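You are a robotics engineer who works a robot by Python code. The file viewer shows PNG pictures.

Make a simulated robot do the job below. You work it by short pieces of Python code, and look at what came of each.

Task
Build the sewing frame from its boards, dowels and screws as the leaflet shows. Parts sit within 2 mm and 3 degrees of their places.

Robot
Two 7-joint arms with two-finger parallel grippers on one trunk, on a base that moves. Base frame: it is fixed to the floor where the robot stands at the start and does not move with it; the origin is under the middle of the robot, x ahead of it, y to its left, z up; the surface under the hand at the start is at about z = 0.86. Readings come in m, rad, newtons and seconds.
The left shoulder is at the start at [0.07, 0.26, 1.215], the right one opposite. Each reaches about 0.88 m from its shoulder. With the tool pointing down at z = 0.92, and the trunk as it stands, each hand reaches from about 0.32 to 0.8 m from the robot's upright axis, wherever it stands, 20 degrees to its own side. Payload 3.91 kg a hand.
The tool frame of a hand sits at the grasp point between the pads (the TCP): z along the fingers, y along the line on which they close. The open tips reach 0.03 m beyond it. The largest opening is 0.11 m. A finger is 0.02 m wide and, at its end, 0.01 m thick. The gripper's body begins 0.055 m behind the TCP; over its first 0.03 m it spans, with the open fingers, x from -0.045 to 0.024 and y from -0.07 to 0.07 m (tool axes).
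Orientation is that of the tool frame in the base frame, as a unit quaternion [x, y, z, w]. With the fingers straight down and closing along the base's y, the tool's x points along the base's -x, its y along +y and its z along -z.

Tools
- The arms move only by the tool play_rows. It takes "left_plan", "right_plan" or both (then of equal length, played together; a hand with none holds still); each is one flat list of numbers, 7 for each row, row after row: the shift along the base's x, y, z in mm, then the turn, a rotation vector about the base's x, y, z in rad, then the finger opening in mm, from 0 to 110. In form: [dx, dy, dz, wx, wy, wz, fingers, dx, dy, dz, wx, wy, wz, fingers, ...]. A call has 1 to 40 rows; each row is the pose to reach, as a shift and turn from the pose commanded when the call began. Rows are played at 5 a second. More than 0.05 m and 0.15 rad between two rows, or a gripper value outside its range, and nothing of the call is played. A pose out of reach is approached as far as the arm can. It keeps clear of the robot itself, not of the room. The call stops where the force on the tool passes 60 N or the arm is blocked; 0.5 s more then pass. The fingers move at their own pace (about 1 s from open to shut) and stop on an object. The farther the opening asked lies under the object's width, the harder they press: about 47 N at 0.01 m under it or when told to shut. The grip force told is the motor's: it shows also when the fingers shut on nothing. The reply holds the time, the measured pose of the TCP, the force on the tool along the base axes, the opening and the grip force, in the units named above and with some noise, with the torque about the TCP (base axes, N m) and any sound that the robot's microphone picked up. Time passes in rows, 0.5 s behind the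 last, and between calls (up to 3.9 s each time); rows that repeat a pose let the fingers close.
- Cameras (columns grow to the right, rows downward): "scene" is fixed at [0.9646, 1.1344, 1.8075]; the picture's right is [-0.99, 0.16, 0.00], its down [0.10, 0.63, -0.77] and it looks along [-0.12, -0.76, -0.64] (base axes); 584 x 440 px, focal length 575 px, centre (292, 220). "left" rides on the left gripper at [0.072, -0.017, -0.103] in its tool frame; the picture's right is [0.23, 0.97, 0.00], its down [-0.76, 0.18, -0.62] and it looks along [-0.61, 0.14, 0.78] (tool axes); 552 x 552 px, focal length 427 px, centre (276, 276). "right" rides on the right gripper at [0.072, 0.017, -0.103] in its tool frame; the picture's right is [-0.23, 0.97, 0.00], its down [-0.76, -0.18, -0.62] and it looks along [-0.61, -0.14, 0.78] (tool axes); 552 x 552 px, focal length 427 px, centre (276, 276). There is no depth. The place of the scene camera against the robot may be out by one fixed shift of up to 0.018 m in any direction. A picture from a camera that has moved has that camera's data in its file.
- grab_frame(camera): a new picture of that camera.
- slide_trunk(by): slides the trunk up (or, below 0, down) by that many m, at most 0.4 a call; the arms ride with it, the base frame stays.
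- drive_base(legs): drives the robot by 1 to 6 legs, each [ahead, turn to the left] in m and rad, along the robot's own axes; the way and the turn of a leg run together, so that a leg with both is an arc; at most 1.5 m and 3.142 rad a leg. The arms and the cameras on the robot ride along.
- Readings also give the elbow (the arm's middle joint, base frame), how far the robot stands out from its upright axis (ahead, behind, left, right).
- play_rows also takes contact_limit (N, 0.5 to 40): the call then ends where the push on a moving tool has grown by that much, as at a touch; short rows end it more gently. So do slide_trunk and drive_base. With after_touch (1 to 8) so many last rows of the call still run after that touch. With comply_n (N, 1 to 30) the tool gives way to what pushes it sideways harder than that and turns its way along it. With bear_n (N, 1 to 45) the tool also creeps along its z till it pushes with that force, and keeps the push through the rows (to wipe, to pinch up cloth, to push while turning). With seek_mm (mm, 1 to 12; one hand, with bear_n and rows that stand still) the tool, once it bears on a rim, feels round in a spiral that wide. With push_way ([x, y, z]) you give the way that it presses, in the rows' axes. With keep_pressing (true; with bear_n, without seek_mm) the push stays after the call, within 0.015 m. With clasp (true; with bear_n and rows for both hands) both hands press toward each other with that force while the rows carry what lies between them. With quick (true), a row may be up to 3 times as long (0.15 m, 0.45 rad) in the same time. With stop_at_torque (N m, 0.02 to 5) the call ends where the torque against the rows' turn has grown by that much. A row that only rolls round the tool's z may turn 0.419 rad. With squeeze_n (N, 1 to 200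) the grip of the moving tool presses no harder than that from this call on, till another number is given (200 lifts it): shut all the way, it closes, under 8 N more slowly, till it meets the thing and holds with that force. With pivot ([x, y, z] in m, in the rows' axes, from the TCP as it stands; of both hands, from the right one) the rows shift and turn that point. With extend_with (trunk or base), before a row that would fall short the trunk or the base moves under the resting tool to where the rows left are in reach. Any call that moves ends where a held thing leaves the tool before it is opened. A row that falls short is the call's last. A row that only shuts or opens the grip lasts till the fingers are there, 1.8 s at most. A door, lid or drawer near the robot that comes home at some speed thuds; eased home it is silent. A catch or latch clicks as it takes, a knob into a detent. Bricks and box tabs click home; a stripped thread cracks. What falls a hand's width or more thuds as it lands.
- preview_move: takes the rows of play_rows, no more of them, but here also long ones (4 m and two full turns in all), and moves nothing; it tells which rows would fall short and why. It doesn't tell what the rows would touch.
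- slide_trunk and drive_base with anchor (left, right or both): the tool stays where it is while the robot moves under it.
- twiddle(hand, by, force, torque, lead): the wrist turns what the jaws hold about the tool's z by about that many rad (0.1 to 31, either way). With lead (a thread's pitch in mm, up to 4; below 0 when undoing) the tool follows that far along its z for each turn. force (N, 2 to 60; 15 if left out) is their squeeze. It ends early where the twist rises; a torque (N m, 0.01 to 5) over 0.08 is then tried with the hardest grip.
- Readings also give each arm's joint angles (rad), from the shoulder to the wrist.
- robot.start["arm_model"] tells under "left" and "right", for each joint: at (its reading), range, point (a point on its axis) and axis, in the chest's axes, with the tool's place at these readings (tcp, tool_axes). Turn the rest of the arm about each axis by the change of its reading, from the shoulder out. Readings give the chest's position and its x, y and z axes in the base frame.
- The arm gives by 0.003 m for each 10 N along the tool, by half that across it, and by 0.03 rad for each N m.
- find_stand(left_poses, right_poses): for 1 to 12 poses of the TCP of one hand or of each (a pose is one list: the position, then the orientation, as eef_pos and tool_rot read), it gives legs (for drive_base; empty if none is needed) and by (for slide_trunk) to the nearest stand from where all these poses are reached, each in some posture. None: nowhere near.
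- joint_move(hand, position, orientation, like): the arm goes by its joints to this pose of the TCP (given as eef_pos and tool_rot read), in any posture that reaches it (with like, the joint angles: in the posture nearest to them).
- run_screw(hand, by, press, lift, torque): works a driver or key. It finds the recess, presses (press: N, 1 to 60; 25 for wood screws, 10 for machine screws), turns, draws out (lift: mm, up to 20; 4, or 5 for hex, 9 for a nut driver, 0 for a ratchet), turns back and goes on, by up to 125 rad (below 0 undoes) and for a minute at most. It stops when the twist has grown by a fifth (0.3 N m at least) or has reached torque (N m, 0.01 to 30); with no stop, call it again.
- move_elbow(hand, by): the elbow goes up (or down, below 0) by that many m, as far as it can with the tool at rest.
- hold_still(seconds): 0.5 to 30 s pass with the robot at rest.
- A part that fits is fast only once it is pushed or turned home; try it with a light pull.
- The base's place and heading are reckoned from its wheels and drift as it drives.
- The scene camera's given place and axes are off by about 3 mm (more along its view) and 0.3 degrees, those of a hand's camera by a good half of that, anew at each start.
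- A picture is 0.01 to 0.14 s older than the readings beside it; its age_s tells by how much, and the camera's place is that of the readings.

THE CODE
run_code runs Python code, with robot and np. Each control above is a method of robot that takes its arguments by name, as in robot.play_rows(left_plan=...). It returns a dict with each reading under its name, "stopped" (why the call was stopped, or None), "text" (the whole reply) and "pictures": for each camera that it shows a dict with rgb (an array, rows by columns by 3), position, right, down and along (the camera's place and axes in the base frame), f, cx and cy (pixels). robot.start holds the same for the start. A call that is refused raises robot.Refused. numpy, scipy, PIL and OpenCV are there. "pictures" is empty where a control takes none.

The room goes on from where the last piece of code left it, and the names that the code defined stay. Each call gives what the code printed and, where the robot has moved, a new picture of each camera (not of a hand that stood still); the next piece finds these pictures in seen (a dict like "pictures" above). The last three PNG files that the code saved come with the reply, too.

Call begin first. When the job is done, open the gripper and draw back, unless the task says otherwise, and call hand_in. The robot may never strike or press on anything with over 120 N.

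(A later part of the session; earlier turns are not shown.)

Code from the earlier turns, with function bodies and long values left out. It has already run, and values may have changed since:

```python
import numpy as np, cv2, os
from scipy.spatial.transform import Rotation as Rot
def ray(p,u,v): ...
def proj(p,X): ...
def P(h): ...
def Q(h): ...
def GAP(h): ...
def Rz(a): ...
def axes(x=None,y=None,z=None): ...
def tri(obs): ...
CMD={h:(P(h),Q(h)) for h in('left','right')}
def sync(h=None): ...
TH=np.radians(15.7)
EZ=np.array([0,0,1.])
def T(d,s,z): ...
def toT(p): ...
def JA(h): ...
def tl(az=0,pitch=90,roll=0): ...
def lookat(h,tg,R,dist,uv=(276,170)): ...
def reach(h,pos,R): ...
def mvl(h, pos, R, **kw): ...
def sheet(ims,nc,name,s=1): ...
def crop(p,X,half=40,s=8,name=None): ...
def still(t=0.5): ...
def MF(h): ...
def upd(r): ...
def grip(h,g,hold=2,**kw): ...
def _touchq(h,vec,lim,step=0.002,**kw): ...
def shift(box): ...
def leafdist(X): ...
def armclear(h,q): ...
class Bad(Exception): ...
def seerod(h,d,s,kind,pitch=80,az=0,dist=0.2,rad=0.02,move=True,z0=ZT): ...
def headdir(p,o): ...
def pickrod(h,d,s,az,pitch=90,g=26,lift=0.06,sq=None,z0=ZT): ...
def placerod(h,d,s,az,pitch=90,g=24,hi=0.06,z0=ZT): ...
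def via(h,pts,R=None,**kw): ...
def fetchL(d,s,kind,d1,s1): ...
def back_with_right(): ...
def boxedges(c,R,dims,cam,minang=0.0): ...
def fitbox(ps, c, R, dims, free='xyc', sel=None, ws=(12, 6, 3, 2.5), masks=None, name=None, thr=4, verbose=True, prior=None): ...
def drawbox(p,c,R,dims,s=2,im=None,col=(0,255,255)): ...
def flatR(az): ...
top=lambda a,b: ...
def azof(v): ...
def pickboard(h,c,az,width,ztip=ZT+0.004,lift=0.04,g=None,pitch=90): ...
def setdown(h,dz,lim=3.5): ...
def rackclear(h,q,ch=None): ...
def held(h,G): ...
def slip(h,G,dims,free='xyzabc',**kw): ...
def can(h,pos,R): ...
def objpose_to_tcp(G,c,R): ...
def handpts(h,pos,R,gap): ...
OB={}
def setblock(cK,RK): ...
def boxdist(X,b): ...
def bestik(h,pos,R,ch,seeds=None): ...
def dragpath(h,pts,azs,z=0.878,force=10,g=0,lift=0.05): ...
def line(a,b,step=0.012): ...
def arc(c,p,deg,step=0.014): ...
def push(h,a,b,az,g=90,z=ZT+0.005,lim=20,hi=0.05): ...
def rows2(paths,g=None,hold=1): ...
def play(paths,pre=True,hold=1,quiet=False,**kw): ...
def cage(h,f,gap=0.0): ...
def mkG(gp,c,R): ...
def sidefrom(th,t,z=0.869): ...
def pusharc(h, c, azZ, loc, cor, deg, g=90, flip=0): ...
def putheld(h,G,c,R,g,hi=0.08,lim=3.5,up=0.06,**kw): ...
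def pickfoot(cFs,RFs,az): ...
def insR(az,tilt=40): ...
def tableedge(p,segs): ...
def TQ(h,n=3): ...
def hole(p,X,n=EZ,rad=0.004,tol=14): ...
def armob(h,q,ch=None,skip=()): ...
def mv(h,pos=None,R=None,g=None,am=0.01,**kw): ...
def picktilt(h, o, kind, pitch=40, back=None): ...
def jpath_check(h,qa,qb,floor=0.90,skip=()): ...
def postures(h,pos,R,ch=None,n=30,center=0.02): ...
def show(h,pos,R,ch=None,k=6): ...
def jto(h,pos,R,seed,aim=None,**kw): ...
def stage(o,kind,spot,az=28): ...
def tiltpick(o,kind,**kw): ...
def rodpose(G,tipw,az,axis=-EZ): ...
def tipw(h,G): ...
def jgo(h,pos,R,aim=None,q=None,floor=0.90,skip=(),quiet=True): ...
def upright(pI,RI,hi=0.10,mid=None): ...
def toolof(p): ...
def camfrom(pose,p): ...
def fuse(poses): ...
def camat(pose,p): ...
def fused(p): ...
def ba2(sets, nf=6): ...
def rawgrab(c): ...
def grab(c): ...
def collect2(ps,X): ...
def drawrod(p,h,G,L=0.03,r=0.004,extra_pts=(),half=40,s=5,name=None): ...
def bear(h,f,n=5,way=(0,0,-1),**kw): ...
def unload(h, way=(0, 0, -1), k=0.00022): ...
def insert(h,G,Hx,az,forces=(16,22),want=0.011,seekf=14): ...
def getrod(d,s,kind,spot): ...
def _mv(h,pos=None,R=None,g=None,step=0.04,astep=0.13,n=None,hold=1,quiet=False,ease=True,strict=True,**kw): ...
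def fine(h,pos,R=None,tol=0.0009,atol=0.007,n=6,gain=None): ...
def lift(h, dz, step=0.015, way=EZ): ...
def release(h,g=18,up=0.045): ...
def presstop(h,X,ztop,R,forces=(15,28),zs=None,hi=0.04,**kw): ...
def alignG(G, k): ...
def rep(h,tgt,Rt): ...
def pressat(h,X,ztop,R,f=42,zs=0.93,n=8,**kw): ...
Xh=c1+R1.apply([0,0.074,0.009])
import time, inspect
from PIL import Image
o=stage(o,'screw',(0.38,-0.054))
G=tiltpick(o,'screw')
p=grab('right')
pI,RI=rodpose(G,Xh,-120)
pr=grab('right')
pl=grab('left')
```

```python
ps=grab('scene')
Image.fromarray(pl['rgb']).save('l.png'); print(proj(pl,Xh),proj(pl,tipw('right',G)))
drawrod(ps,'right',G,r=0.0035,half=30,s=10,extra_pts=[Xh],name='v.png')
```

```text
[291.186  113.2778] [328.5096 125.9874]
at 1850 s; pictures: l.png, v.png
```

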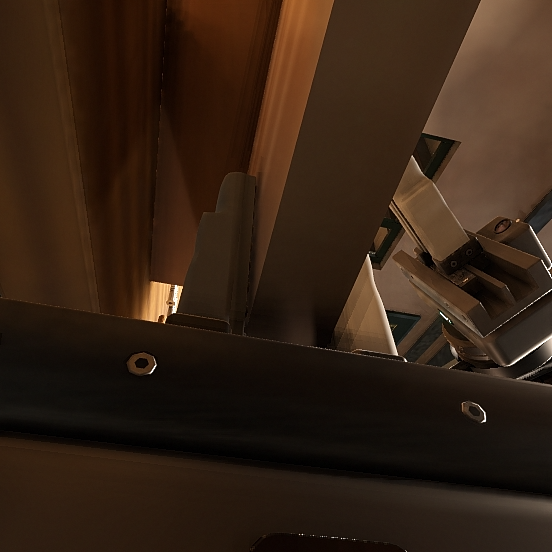

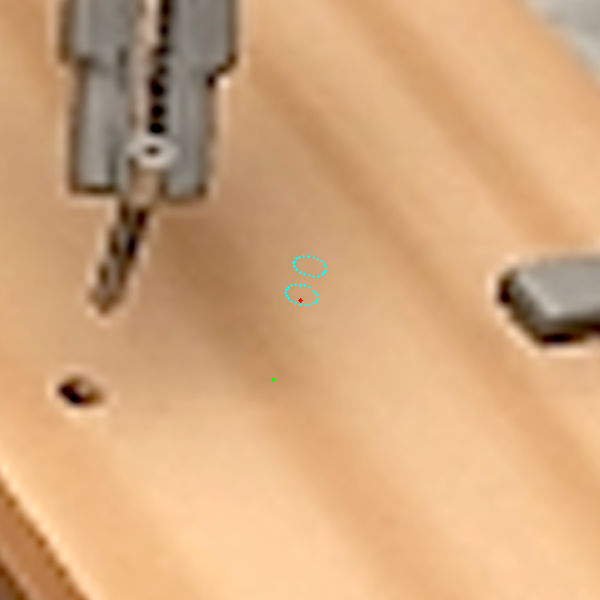

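```python
def shiftcam(p,X,uv):
    o,d=ray(p,*uv); q=dict(p); t=(X-o)@d; q['position']=p['position']+(X-(o+d*t)); return q
u0=proj(ps,tipw('right',G))-30
f=lambda x,y:(u0+(np.array([x,y])+0.5)/10)
u1=proj(pr,tipw('right',G))-70
g=lambda x,y:(u1+(np.array([x,y])+0.5)/4)
o_,d_=ray(pr,*g(236,102)); Xh2=o_+d_*((Xh-o_)@EZ)/(d_@EZ); print('hole by right cam',toT(Xh2-Xh)*1000)
ps2=shiftcam(ps,Xh2,f(80,391))
X,e=tri([(ps2,*f(102,310)),(pr,*g(267,235))]); print(toT(X-Xh2)*1000,e, pr['tool'][1].inv().apply(X-pr['tool'][0])*1000, G)
# head from the scene picture, on the tool's middle plane
o_,d_=ray(ps2,*f(152,152)); n=pr['tool'][1].apply([0,1,0]); print(d_@n)
```

```text
hole by right cam [0.6663 0.3928 0.    ]
[-4.9054 -4.5246 19.3307] [0.14, 0.14] [20.81    0.4652 56.9969] (array([0.0165, 0.    , 0.0577]), array([0.6433, 0.    , 0.7656]))
0.24060540187401727
at 1850 s; pictures: none, as the robot has not moved
```

```python
tp,Rt=pr['tool']
o_,d_=ray(ps2,*f(152,152))
b=(X-o_)@d_; h2=np.linalg.norm(X-o_)**2-b*b
for L in(0.049,0.05,0.051):
  for sg in(-1,1):
    Hd=o_+d_*(b+sg*np.sqrt(max(0,L*L-h2))); ht=Rt.inv().apply(Hd-tp); a=Rt.inv().apply(X-Hd)/L
    print(L,sg,(ht*1000).round(1),a.round(3),np.degrees(np.arctan2(a[0],a[2])).round(1))
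print('model head',(G[0]-G[1]*0.05)*1000)
```

```text
0.049 -1 [-12.6   1.5  21.2] [ 0.682 -0.02   0.731] 43.0
0.049 1 [48.  16.5 19.5] [-0.555 -0.327  0.765] -35.9
0.05 -1 [-14.1   1.1  21.2] [ 0.699 -0.013  0.715] 44.3
0.05 1 [49.5 16.9 19.5] [-0.573 -0.328  0.751] -37.4
0.051 -1 [-15.6   0.7  21.3] [ 0.714 -0.005  0.7  ] 45.5
0.051 1 [50.9 17.2 19.4] [-0.591 -0.329  0.737] -38.7
model head [-15.7086   0.      19.3892]
at 1850 s; pictures: none, as the robot has not moved
```

```python
G=(np.array([0.0208,0.0003,0.057]),np.array([0.7071,0,0.7071]))
Xh=Xh2.copy(); VIS=[]
dep=insert('right',G,Xh,-120,forces=(),want=0.024)
print(MF('right'),MF('left'))
sheet(VIS,2,'v.png')
```

```text
['touch 6.6'] off [ 0.8  0.6 -6.6] finger 20.1
[-0.92 -0.94 -0.14] [-0.46  0.19 -6.12]
at 1857 s; pictures: scene, right, v.png
```

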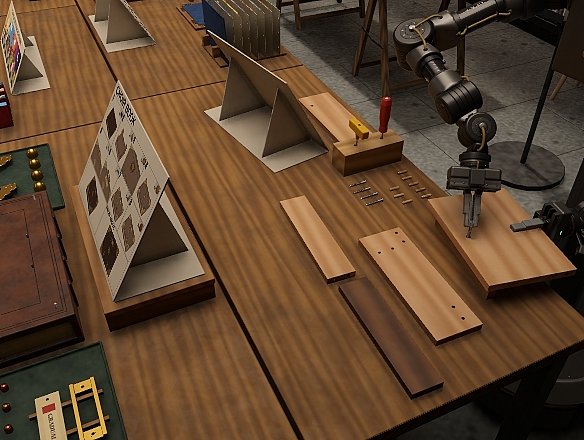

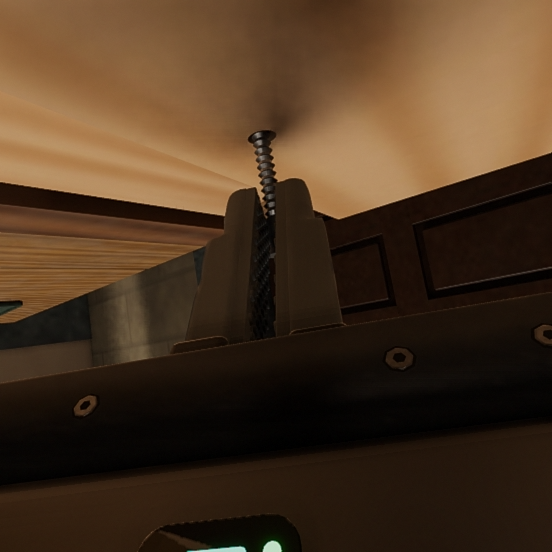

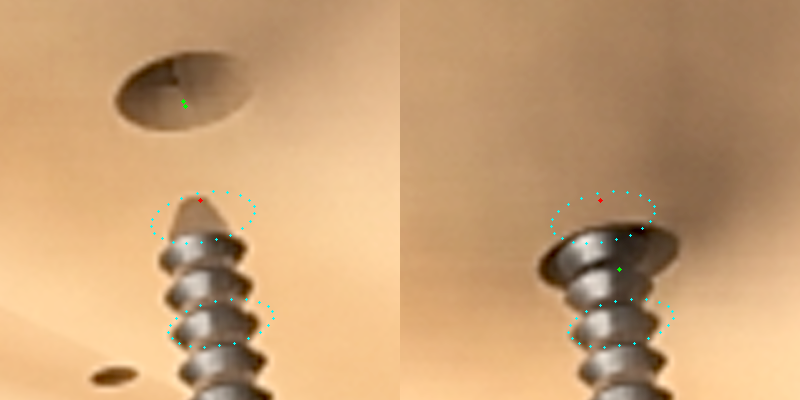

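```python
h='right'
dep=lambda:Xh[2]-tipw(h,G)[2]
for i in range(5):
    r=_touchq(h,[0,0,-min(0.006,0.024-dep())],7,step=0.001); still(); print(round(dep()*1000,1),toT(MF(h)).round(1),r['stopped'],(toT(tipw(h,G)-Xh)*1000).round(1))
    if dep()>0.023 or MF(h)[2]>5: break
drawrod(grab(h),h,G,r=0.0035,half=50,s=6,extra_pts=[Xh],name='v.png');
```

```text
7.2 [-2.   0.2 -0.9] stopped in row 6 (right hand): the force on the tool changed by as much as was asked; the commanded pose now lies on the row's line, as far along as the tool got [-0.1 -0.5 -7.2]
13.4 [-1.6 -0.1  0.5] None [  1.1   1.4 -13.4]
21.5 [-0.7 -2.1  0.4] None [ -0.    0.2 -21.5]
21.4 [-1.  -1.2  2.3] None [  1.1  -0.1 -21.4]
21.2 [-1.5 -1.4  7.3] None [  0.5   0.2 -21.2]
at 1867 s; pictures: scene, right, v.png
```

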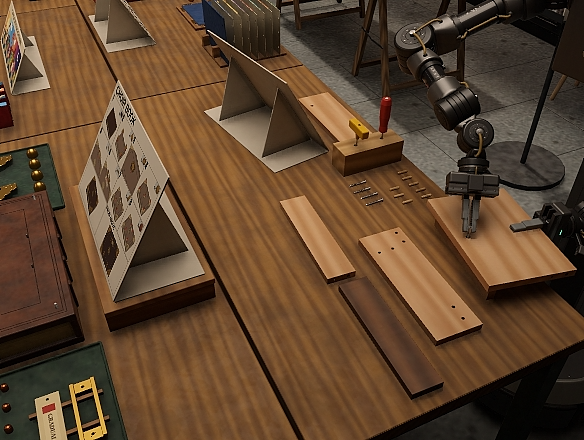

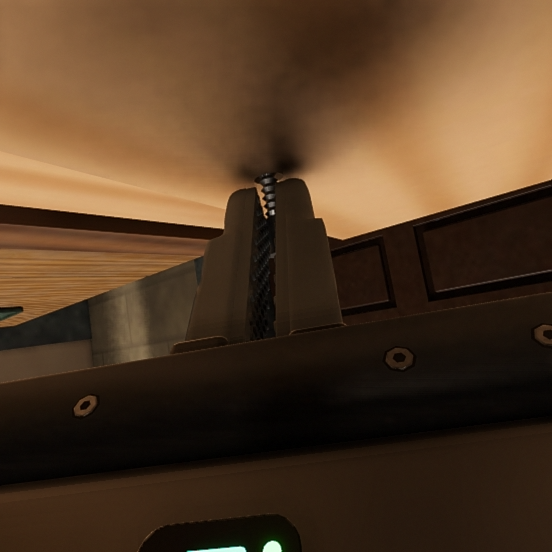

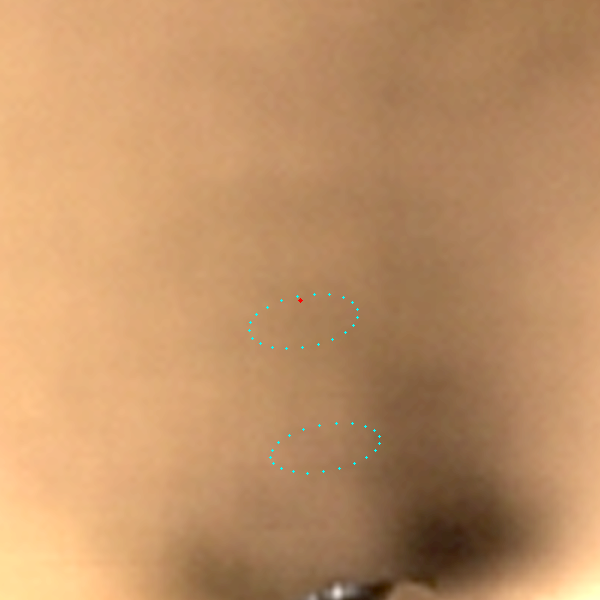

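```python
grip(h,14,hold=1); grip(h,30,hold=0)
lift(h,0.06)
mv(h,CMD[h][0]+EZ*0.04,quiet=True)
pA=CMD[h][0].copy()
mv(h,T(0.40,0.08,1.09),tl(60,50,90),quiet=True)
Hd=Xh+EZ*0.0287
R=tl(30,80); mv(h,lookat(h,Hd,R,0.16,(276,150)),R,g=100,hold=3,quiet=True)
p1=grab(h); Image.fromarray(crop(p1,Hd,50,8)).save('v.png'); print(proj(p1,Hd))
```

```text
[268.5971 155.4133]
at 1880 s; pictures: scene, right, v.png
```

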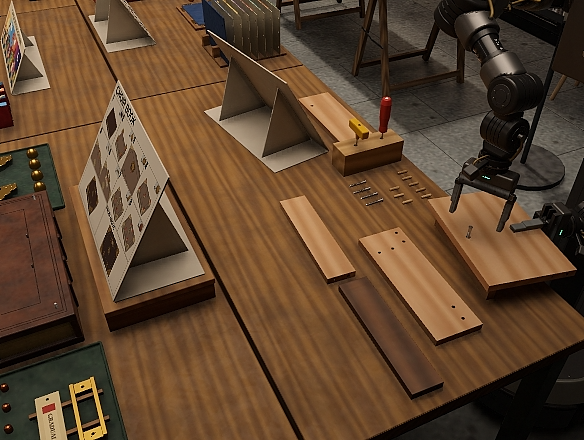

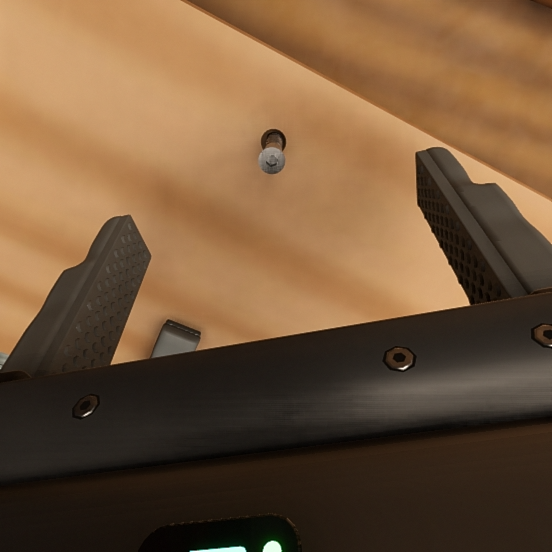

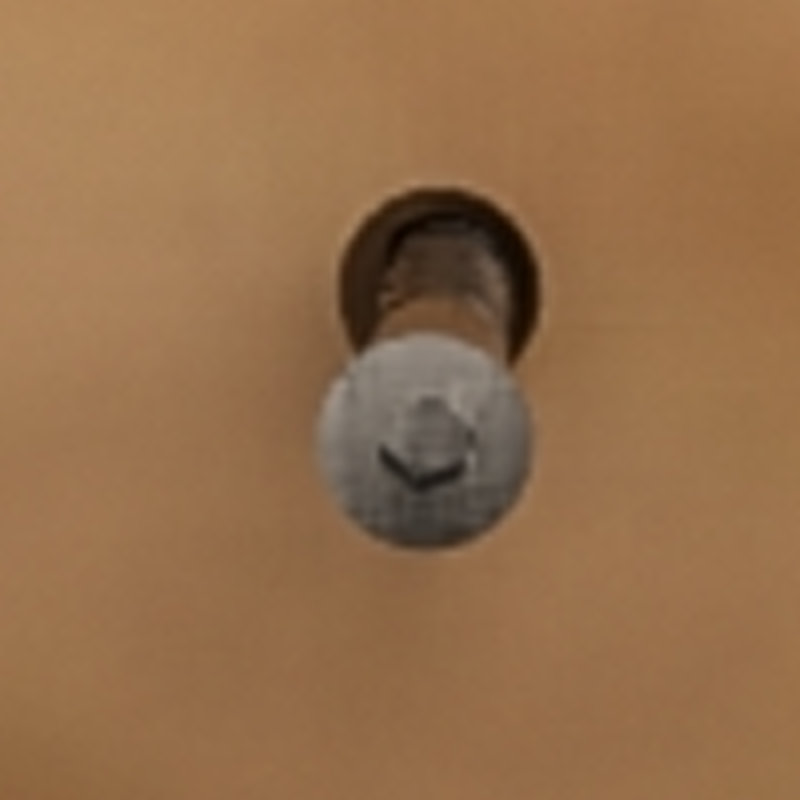

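```python
def cropuv(p,X,half,s,x,y): 
    u0=proj(p,X)-half; return u0+(np.array([x,y])+0.5)/s
def onz(p,uv,z):
    o,d=ray(p,*uv); return o+d*(z-o[2])/d[2]
Hh=onz(p1,cropuv(p1,Hd,50,8,425,441),Hd[2]); Hb=onz(p1,cropuv(p1,Hd,50,8,440,286),Xh[2])
print(toT(Hh-Hd)*1000,toT(Hb-Xh)*1000)
mv(h,CMD[h][0]+EZ*0.08,quiet=True)
Kc=T(0.475,-0.299,0.99)
R=tl(0,80); pos=lookat(h,Kc,R,0.24,(276,150)); print(toT(pos))
mvl(h,T(0.42,-0.1,1.15),R,quiet=True); mvl(h,pos,R,hold=3,quiet=True)
k1=grab(h); Image.fromarray(crop(k1,Kc,130,3)).save('v.png')
```

```text
[-1.4605 -1.662   0.    ] [-0.4981 -0.7506  0.    ]
[ 0.4701 -0.3024  1.1103]
at 1887 s; pictures: scene, right, v.png
```

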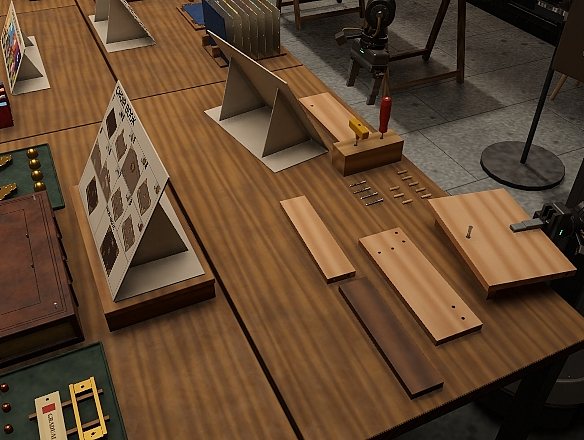

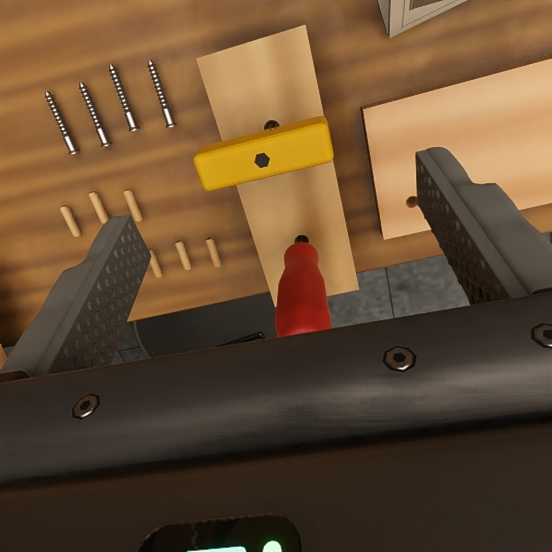

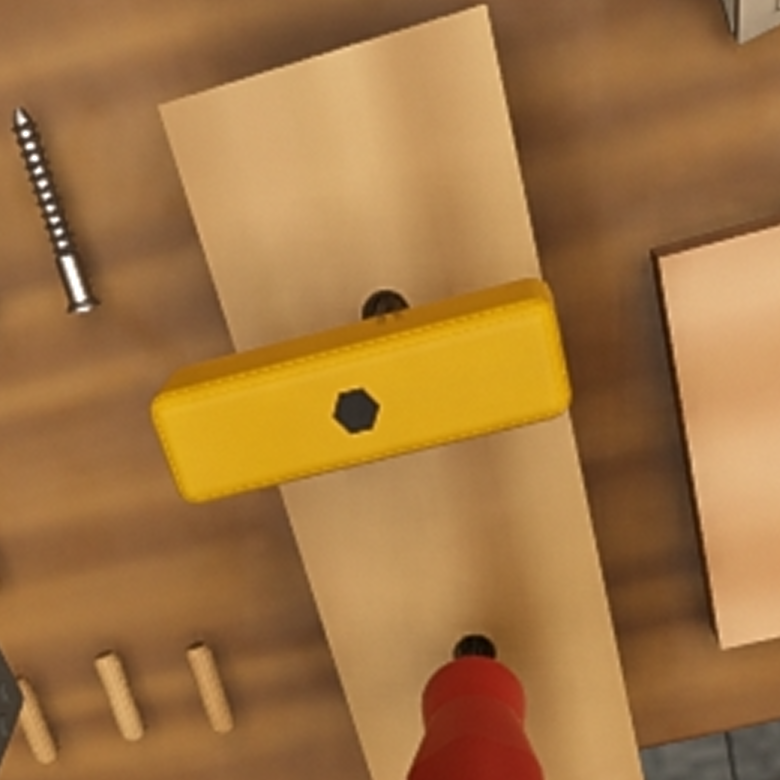

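```python
def darkc(p,X,rad=12,thr=None):
    u,v=proj(p,X); ui,vi=int(round(u)),int(round(v)); im=p['rgb'][vi-rad:vi+rad+1,ui-rad:ui+rad+1].astype(float).sum(2)
    lo,hi=im.min(),np.percentile(im,70); w=np.clip((hi*0.8-im)/(hi*0.8-lo*1.3-1),0,1)
    n,lab=cv2.connectedComponents((w>0.4).astype(np.uint8)); ys,xs=np.nonzero(lab); k=lab[ys,xs][np.argmin((ys-rad)**2+(xs-rad)**2)]
    m=cv2.dilate((lab==k).astype(np.uint8),np.ones((3,3)))>0; w=w*m; Y,X_=np.mgrid[:w.shape[0],:w.shape[1]]
    return np.array([ui-rad+(w*X_).sum()/w.sum(),vi-rad+(w*Y).sum()/w.sum()])
K0=onz(k1,(262,160),0.997); uv1=darkc(k1,K0); print(uv1,toT(K0))
R=tl(45,70); pos=lookat(h,K0,R,0.24,(276,130)); print(toT(pos))
mvl(h,pos+EZ*0.02,R,hold=3,quiet=True); k2=grab(h); uv2=darkc(k2,K0,16)
R=tl(0,92); pos=lookat(h,K0,R,0.22,(276,130)); print(toT(pos))
mvl(h,pos+EZ*0.01,R,hold=3,quiet=True); k3=grab(h); uv3=darkc(k3,K0,16)
K1,e=tri([(k1,*uv1),(k2,*uv2),(k3,*uv3)]); print(toT(K1),e)
sheet([crop(k2,K1,110,3),crop(k3,K1,110,3)],2,'v.png')
```

```text
[261.6445 159.848 ] [ 0.4744 -0.2929  0.997 ]
[ 0.4501 -0.319   1.1149]
[ 0.4783 -0.2926  1.1011]
[ 0.4747 -0.293   0.9983] [0.17, 0.69, 0.8]
at 1893 s; pictures: scene, right, v.png
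```

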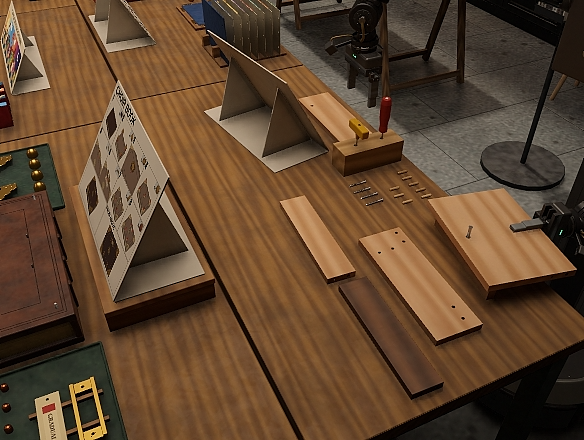

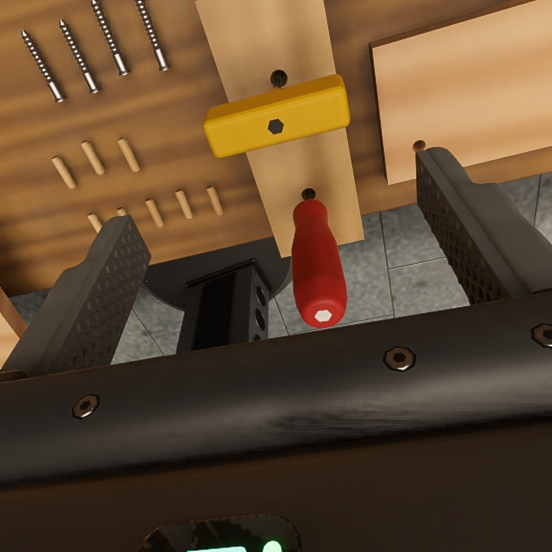

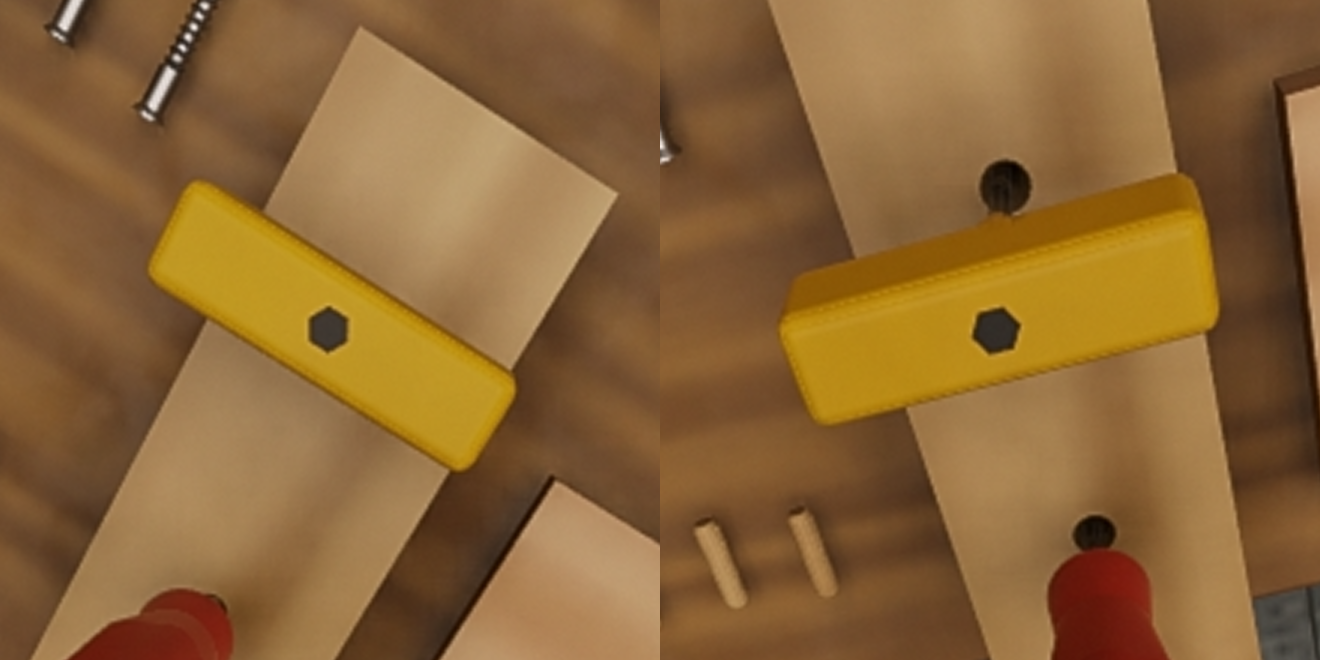

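```python
KH=onz(k3,darkc(k3,onz(k3,(279,78),0.93),9),0.93); print('hole',toT(KH),toT(K1-KH)*1000)
c,Rk,dk=fitbox([k1,k2,k3],K1-EZ*0.01,flatR(90) if False else Rz(TH*180/np.pi if TH<1 else TH),(0.022,0.076,0.02),'xyzabcLWH',ws=(6,3,2),name='v.png')
print(toT(Rk.apply([0,0,1])),toT(Rk.apply([0,1,0])))
Image.fromarray(crop(k3,KH,20,16)).save('v2.png')
```

```text
hole [ 0.4786 -0.2974  0.93  ] [-3.9258  4.4634 68.2767]
box c [ 0.4752 -0.2938  0.9879] x [0.9984 0.028  0.0492] dims [21.4 74.  17. ] n 147 med 0.11 inl 0.97
[-0.0501  0.0332  0.9982] [-0.0263  0.9991 -0.0346]
at 1893 s; pictures: v2.png
```

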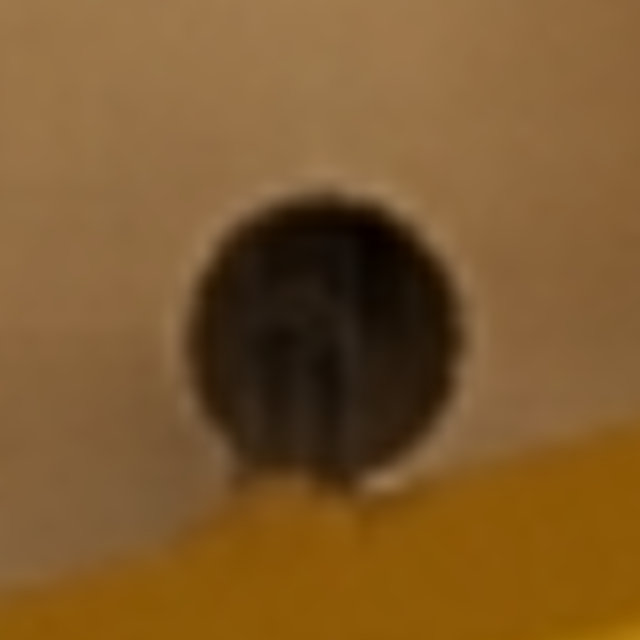

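```python
kax=T(-0.046,0.035,0.998); kax/=np.linalg.norm(kax)
yk=T(-0.0263,0.9991,-0.0346); xk=np.cross(yk,kax); xk/=np.linalg.norm(xk)
Rg=axes(z=-kax,x=xk); print(toT(Rg.apply([1,0,0])),toT(Rg.apply([0,1,0])),toT(tl(0,90).apply([1,0,0])))
pg=K1-kax*0.0105
mv(h,pg+kax*0.06,Rg,g=105,quiet=True,skip=('key',)); mv(h,pg+kax*0.02,Rg,quiet=True,skip=('key',),hold=2)
mv(h,pg,Rg,quiet=True,skip=('key',),hold=3); print(fine(h,pg,Rg,tol=0.0007,atol=0.005,n=6))
pk=grab(h)
grip(h,86,hold=1); print(grip(h,0,hold=4,squeeze_n=200)); still(); print(GAP(h),MF(h),toT(P(h)-pg)*1000)
KEYHOME=(P(h).copy(),Q(h),KH.copy())
Image.fromarray(grab(h)['rgb']).save('v.png')
```

```text
[0.9986 0.0278 0.0451] [ 0.0262 -0.999   0.0362] [ 1. -0.  0.]
[ 0.2 -0.4 -0.5]
0.0753
0.0753 [ 1.2  -1.36  1.05] [ 0.2679 -0.1464 -0.4943]
at 1905 s; pictures: scene, right, v.png
```

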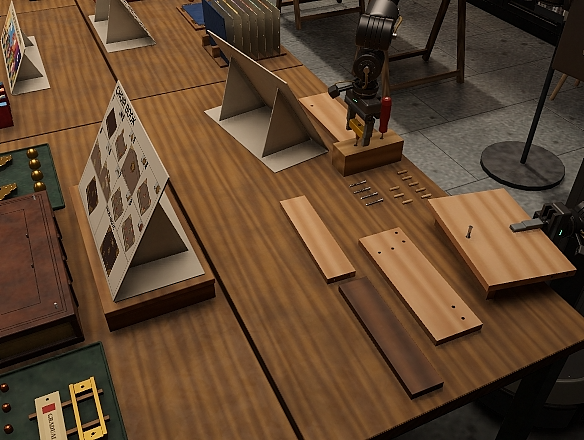

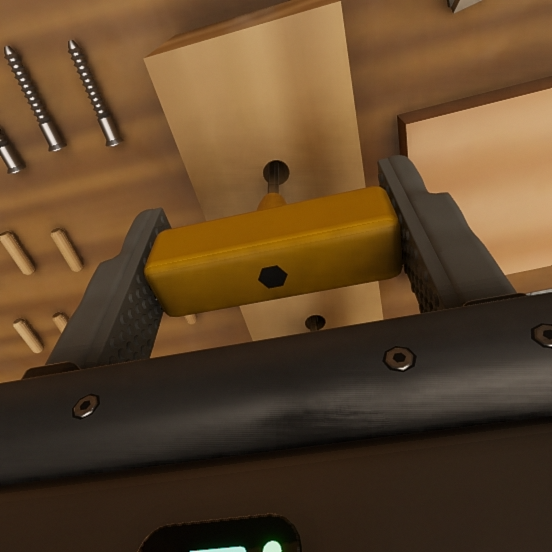

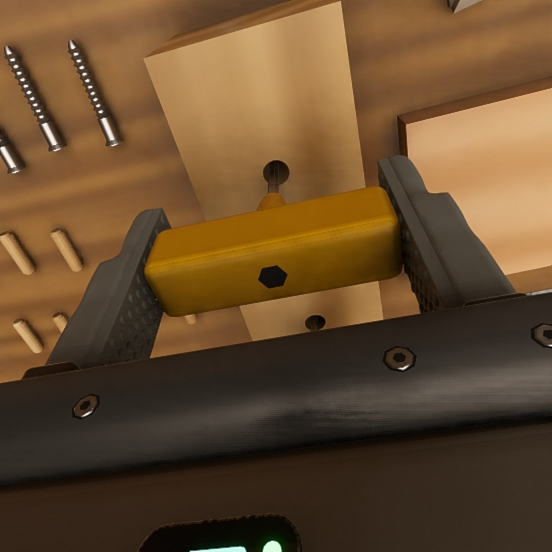

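```python
mv(h,pg+kax*0.09,Rg,quiet=True,step=0.012,skip=('key',),hold=2); still(); print(MF(h),GAP(h))
KEYOB=OB.pop('key')
pk=grab(h); ps=grab('scene')
sheet([crop(pk,P(h)+Q(h).apply([0,0,0.1]),60,5),crop(shiftcam(ps,Xh,f(80,391)) if False else ps2|{'rgb':ps['rgb']},P(h)+Q(h).apply([0,0,0.07]),50,6)],2,'v.png')
```

```text
[ 0.08 -0.13 -0.72] 0.0753
at 1909 s; pictures: scene, right, v.png
```

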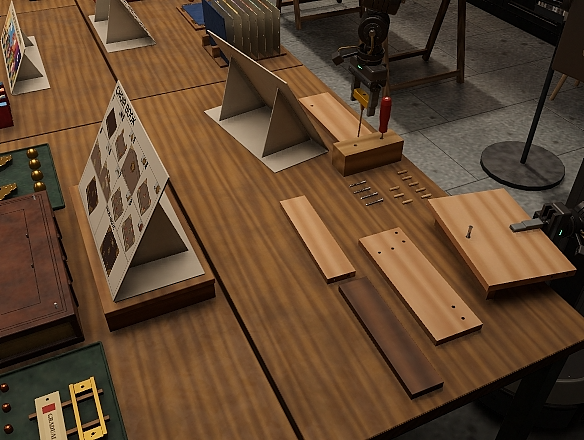

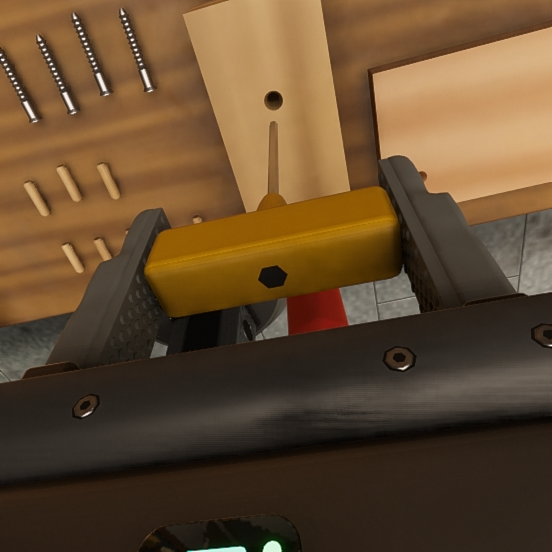

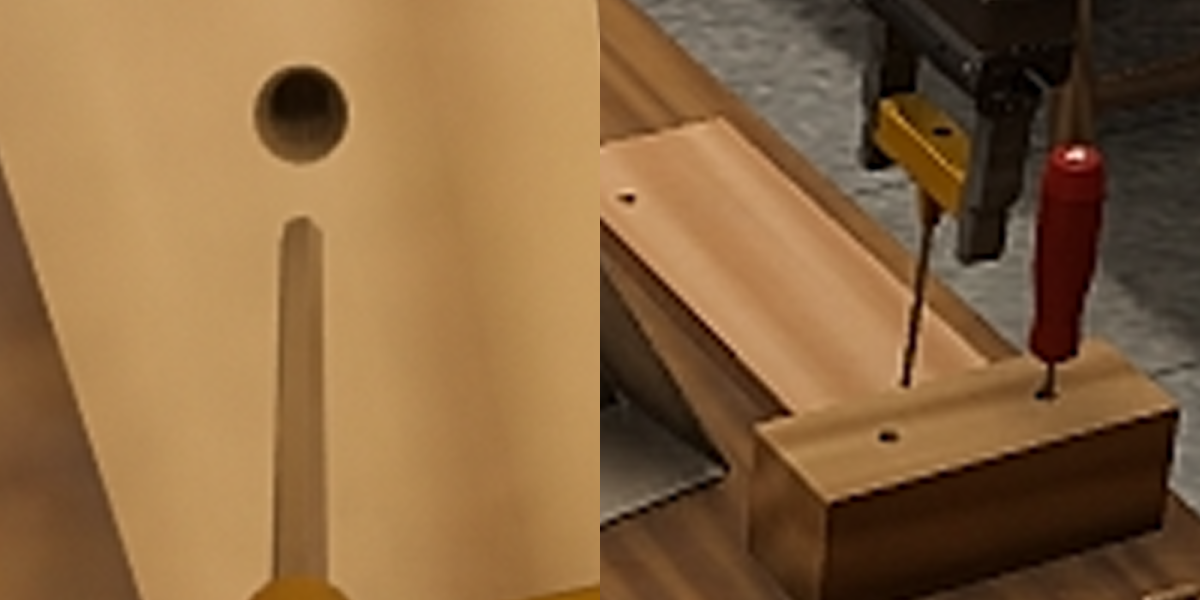

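```python
Xa=P(h)+Q(h).apply([0,0,0.1]); Xb=P(h)+Q(h).apply([0,0,0.07]); psx=ps2|{'rgb':ps['rgb']}
uvt=cropuv(pk,Xa,60,5,301,226); KH2=onz(pk,cropuv(pk,Xa,60,5,301,113),0.93); print(toT(KH2))
uvh=cropuv(psx,Xb,50,6,289,436); uvs=cropuv(psx,Xb,50,6,305.5,385)
pq=shiftcam(psx,KH2,uvh)
X,e=tri([(pk,*uvt),(pq,*uvs)]); tp,Rt=pk['tool']; KT=Rt.inv().apply(X-tp); print(KT*1000,e)
# on the tool's axis x=0
o_,d_=ray(pk,*uvt); ot=Rt.inv().apply(o_-tp); dt=Rt.inv().apply(d_); print((ot+dt*(-ot[0]/dt[0]))*1000)
um=darkc(pk,onz(pk,(272,277),P(h)[2]+0.0105),18); o_,d_=ray(pk,*um); ot=Rt.inv().apply(o_-tp); dt=Rt.inv().apply(d_); print('mark',(ot+dt*((-0.0105-ot[2])/dt[2]))*1000)
print(JA('right'))
```

```text
[ 0.4787 -0.2971  0.93  ]
[ -1.1124  -0.0637 121.6018] [0.43, 0.43]
[  0.       0.2882 119.5042]
mark [  0.6155   0.4893 -10.5   ]
[ 1.929  0.881 -2.155  1.693 -1.246  0.134 -0.635]
at 1909 s; pictures: none, as the robot has not moved
```

```python
KT=np.array([-0.0005,0.0001,0.1205])
print([ (j['range']) for j in robot.start['arm_model']['right']['joints']] if 'joints' in robot.start['arm_model']['right'] else robot.start['arm_model']['right'])
mv(h,CMD[h][0]+EZ*0.04,tl(10,90),quiet=True)
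Rs=tl(30,90); ph=Hh+EZ*0.008-Rs.apply(KT)
print(reach(h,ph,Rs),reach(h,ph-EZ*0.04,Rs))
mvl(h,ph+EZ*0.035,Rs,quiet=True); mv(h,ph,Rs,quiet=True,hold=3); print(fine(h,ph,Rs,tol=0.0007,atol=0.005))
print(JA(h))
GK=(KT,np.array([0,0,1.])); p=grab(h); drawrod(p,h,GK,r=0.002,half=40,s=10,extra_pts=[Hh,Xh],name='v.png');
```

```text
{'at': [-0.46496, 2.51275, 0.49812, 2.24624, -0.87616, 0.4948, 2.89201], 'range': [[-1.15192, 2.96706], [-0.40143, 2.56563], [-2.56563, 2.56563], [0.03491, 2.51327], [-1.46608, 1.46608], [-2.00713, 2.00713], [-3.00197, 3.00197]], 'point': [[0.0698, -0.1876, 0.0001], [0.0698, -0.26, 0.0001], [0.111, -0.3267, 0.0822], [0.2352, -0.4705, 0.2693], [0.3741, -0.322, 0.1533], [0.4098, -0.3311, 0.0851], [0.4098, -0.3311, 0.0301]], 'axis': [[0.0, -1.0, 0.0001], [-0.8939, 0.0001, 0.4482], [0.3625, -0.5881, 0.723], [-0.1954, 0.7105, 0.676], [0.8526, -0.2174, 0.4751], [0.2472, 0.969, -0.0001], [0.0002, -0.0002, -1.0]], 'slides': [False, False, False, False, False, False, False], 'tcp': [0.4099, -0.3311, -0.1049], 'tool_axes': [[-1.0, 0.0002, -0.0002], [0.0002, 1.0, -0.0002], [0.0002, -0.0002, -1.0]]}
True True
[0.1 0.7 0.8]
[ 1.845 -0.106 -2.04   1.3   -1.157  0.389 -0.483]
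at 1922 s; pictures: scene, right, v.png
```

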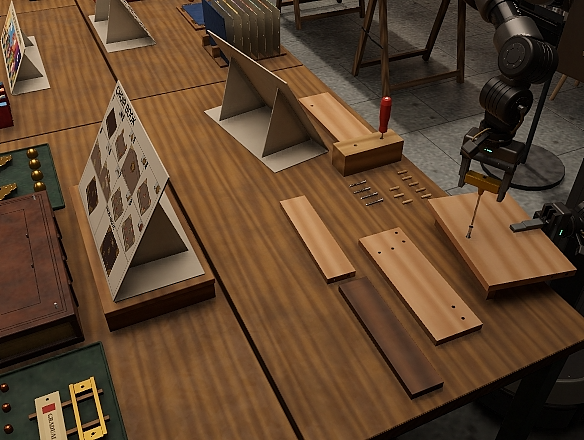

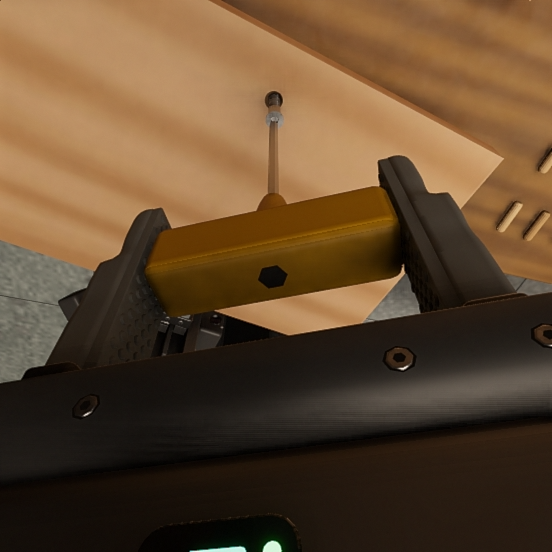

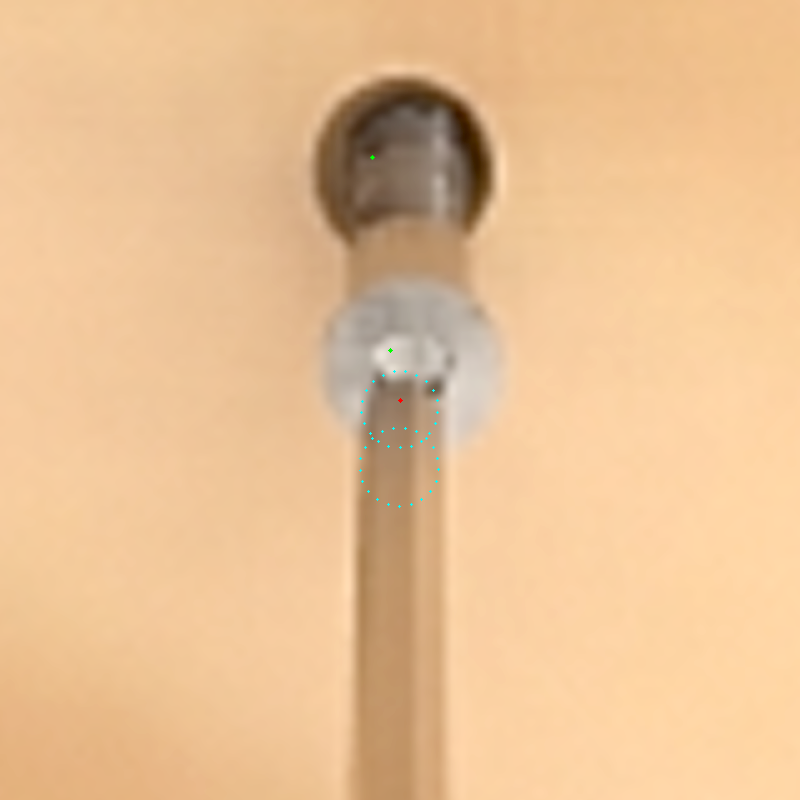

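```python
Xt=p['tool'][0]+p['tool'][1].apply(KT)
Hm=onz(p,cropuv(p,Xt,40,10,413,368),Hh[2]); Tm=onz(p,cropuv(p,Xt,40,10,404,404),Xt[2]); e=Hm-Tm; e[2]=0; print(toT(e)*1000)
_mv(h,CMD[h][0]+e,n=1,hold=4,quiet=True)
z0=P(h)[2]; t0=time.time()
r=upd(robot.run_screw(hand='right',by=15,press=25,lift=5,torque=2.0)); sync(h)
print(r['text']); print('dz',(P(h)[2]-z0)*1000, time.time()-t0)
```

```text
[-0.7518 -0.7363  0.    ]
t: 1984.8
left_eef_pos: [0.2303, 0.2348, 0.9189]
left_tool_rot: [0.464, 0.524, 0.536, 0.472]
left_force: [-0.2, -0.4, -6.1]
left_wrist_torque: [-0.13, 0.32, -0.07]
left_finger_gap: 0.0179
left_grasp_force: 47.3
left_joint angles: [-0.178, 0.194, -0.829, 1.777, 0.511, 0.072, -1.546]
left_elbow: [-0.2492, 0.2891, 0.9651]
right_eef_pos: [0.3685, 0.2495, 1.0727]
right_tool_rot: [0.957, -0.291, 0.005, -0.001]
right_force: [-1.1, 0.9, -0.8]
right_wrist_torque: [0.11, 0.04, -0.03]
right_finger_gap: 0.0753
right_grasp_force: 46.8
right_joint angles: [1.651, -0.068, -1.717, 1.196, -1.461, 0.119, 0.745]
right_elbow: [0.3574, 0.0166, 1.3632]
trunk travel left (down, up): [-0.845, 0.095]
robot x, y, heading: [-0.1313, 0.0049, 0.462]
stands out: [0.619, 0.284, 0.381, 0.323]
chest position: [-0.1302, -0.0001, 1.3356]
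chest axes: [[0.895, 0.4461, -0.0005], [-0.4461, 0.895, 0.0], [0.0004, 0.0002, 1.0]]
turned: 14.957
dz -16.199999999999992 92.35441160202026
at 1985 s; pictures: scene, right
```

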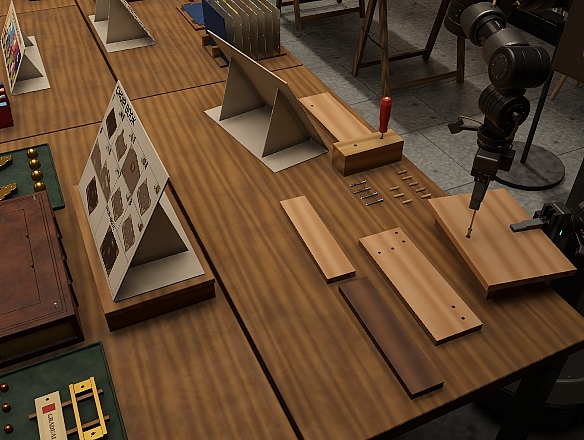

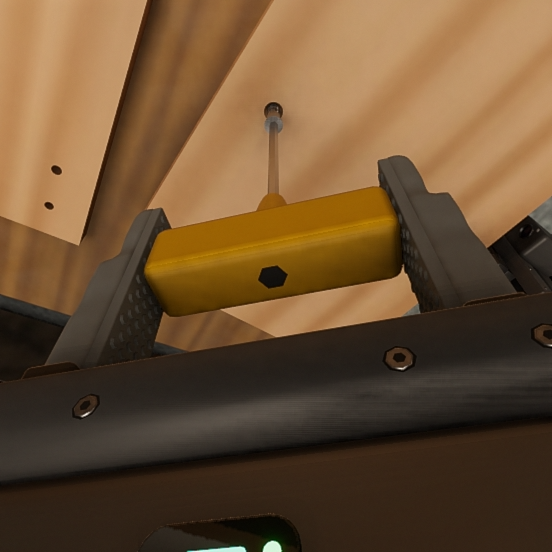

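```python
p=grab(h); ps=grab('scene'); psx=ps2|{'rgb':ps['rgb']}
print(toT(Q(h).apply([0,0,1])),toT(tipw(h,GK)-Xh)*1000, r.keys())
sheet([drawrod(p,h,GK,r=0.002,half=30,s=10,extra_pts=[Xh]),crop(psx,Xh+EZ*0.02,20,15)],2,'v.png')
```

```text
[ 0.0067 -0.0043 -1.    ] [ 0.0833 -3.2898 22.3731] dict_keys(['stopped', 'text', 't', 'left_eef_pos', 'left_tool_rot', 'left_force', 'left_wrist_torque', 'left_finger_gap', 'left_grasp_force', 'left_joint angles', 'left_elbow', 'right_eef_pos', 'right_tool_rot', 'right_force', 'right_wrist_torque', 'right_finger_gap', 'right_grasp_force', 'right_joint angles', 'right_elbow', 'trunk travel left (down, up)', 'robot x, y, heading', 'stands out', 'chest position', 'chest axes', 'turned', 'pictures'])
at 1985 s; pictures: scene, v.png
```

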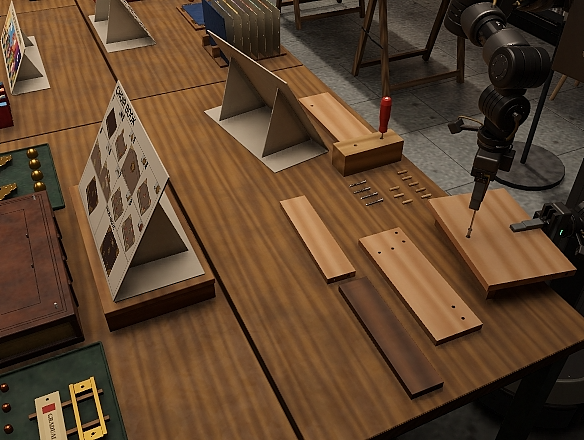

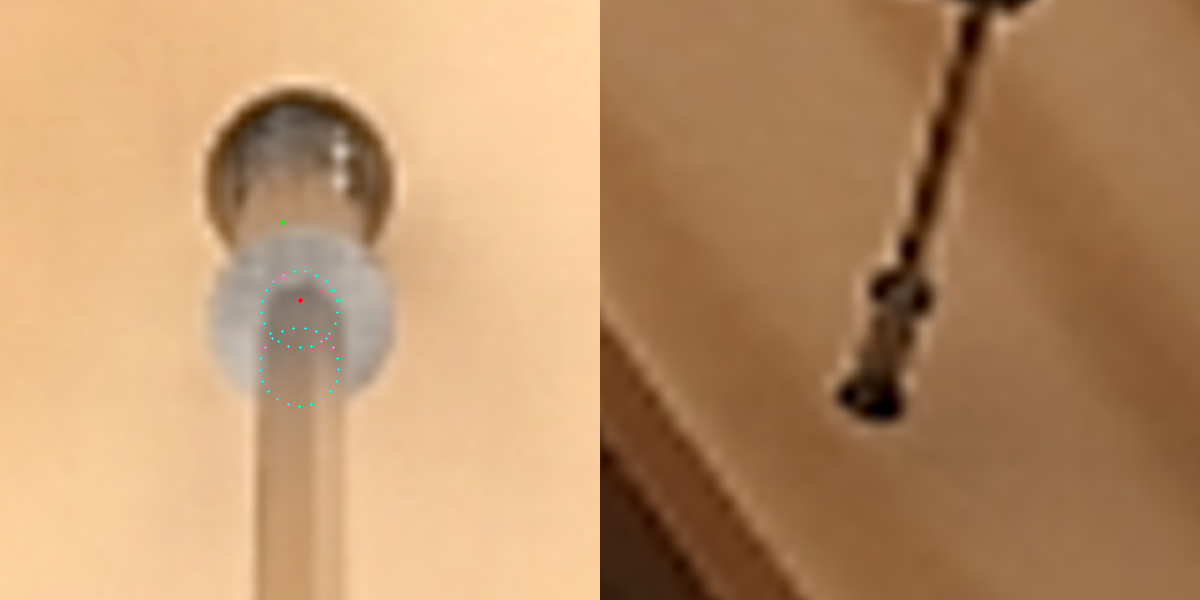

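```python
def rs(h,by=60,torque=2.0,press=25):
    z0=P(h).copy(); r=upd(robot.run_screw(hand=h,by=by,press=press,lift=5,torque=torque)); sync(h)
    lines=r['text'].split('\n'); ex=[l for l in lines if not l.startswith(('left_','right_','trunk','robot x','stands','chest','t:'))]
    print(ex,'stopped:',r['stopped'],'| adv %.1f'%((P(h)-z0)@Q(h).apply([0,0,1])*1000),'z',toT(Q(h).apply([0,0,1])).round(3),'F',r[h+'_force'],'T',r[h+'_wrist_torque'],'J',JA(h).round(2))
    return r
r=rs(h); print(toT(tipw(h,GK)-Xh)*1000)
p=grab(h); ps=grab('scene'); psx=ps2|{'rgb':ps['rgb']}
sheet([drawrod(p,h,GK,r=0.002,half=30,s=10,extra_pts=[Xh]),crop(psx,Xh+EZ*0.02,20,15)],2,'v.png')
```

```text
['turned: 15.848'] stopped: None | adv 1.6 z [ 0.013 -0.01  -1.   ] F [0.7, -0.4, -0.7] T [0.02, 0.03, -0.02] J [ 1.64 -0.07 -1.7   1.18 -1.48  0.1   0.39]
[-0.0855 -3.8689 20.7817]
at 2037 s; pictures: scene, right, v.png
```

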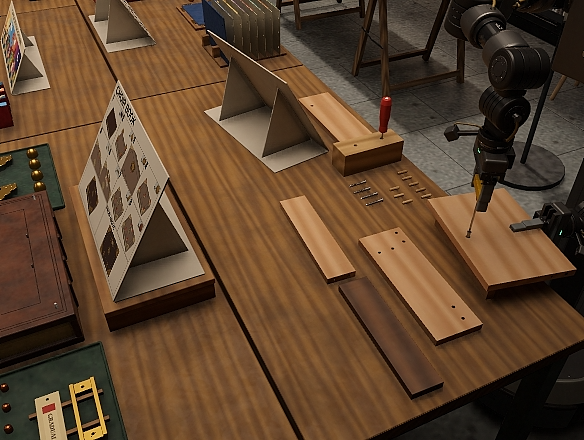

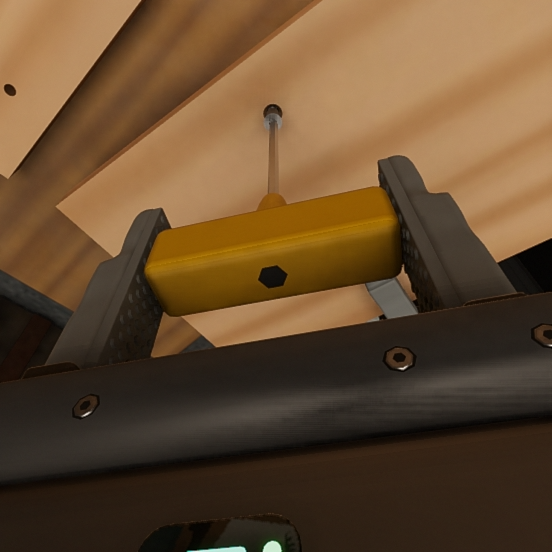

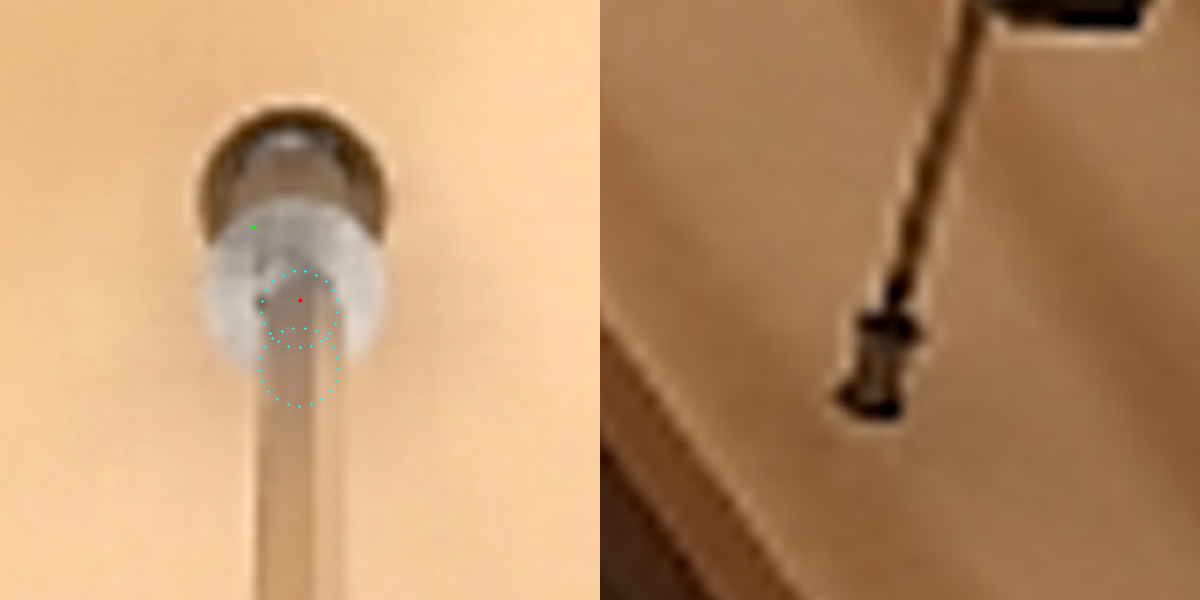

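```python
def upkey(h,axis=-EZ):
    R=CMD[h][1]; a=R.apply([0,0,1]); v=np.cross(a,axis); R2=Rot.from_rotvec(v)*R
    tip=CMD[h][0]+R.apply(KT); _mv(h,tip-R2.apply(KT),R2,n=2,hold=3,quiet=True)
upkey(h)
r=rs(h); print(toT(tipw(h,GK)-Xh)*1000)
p=grab(h); ps=grab('scene'); psx=ps2|{'rgb':ps['rgb']}
sheet([drawrod(p,h,GK,r=0.002,half=30,s=10,extra_pts=[Xh]),crop(psx,Xh+EZ*0.02,20,15)],2,'v.png')
```

```text
['turned: 13.596'] stopped: None | adv 6.7 z [-0.008 -0.008 -1.   ] F [0.1, 0.5, -0.8] T [-0.01, 0.0, -0.01] J [ 1.63 -0.08 -1.7   1.15 -1.48  0.11  2.28]
[-1.5693 -3.707  12.9756]
at 2095 s; pictures: scene, right, v.png
```

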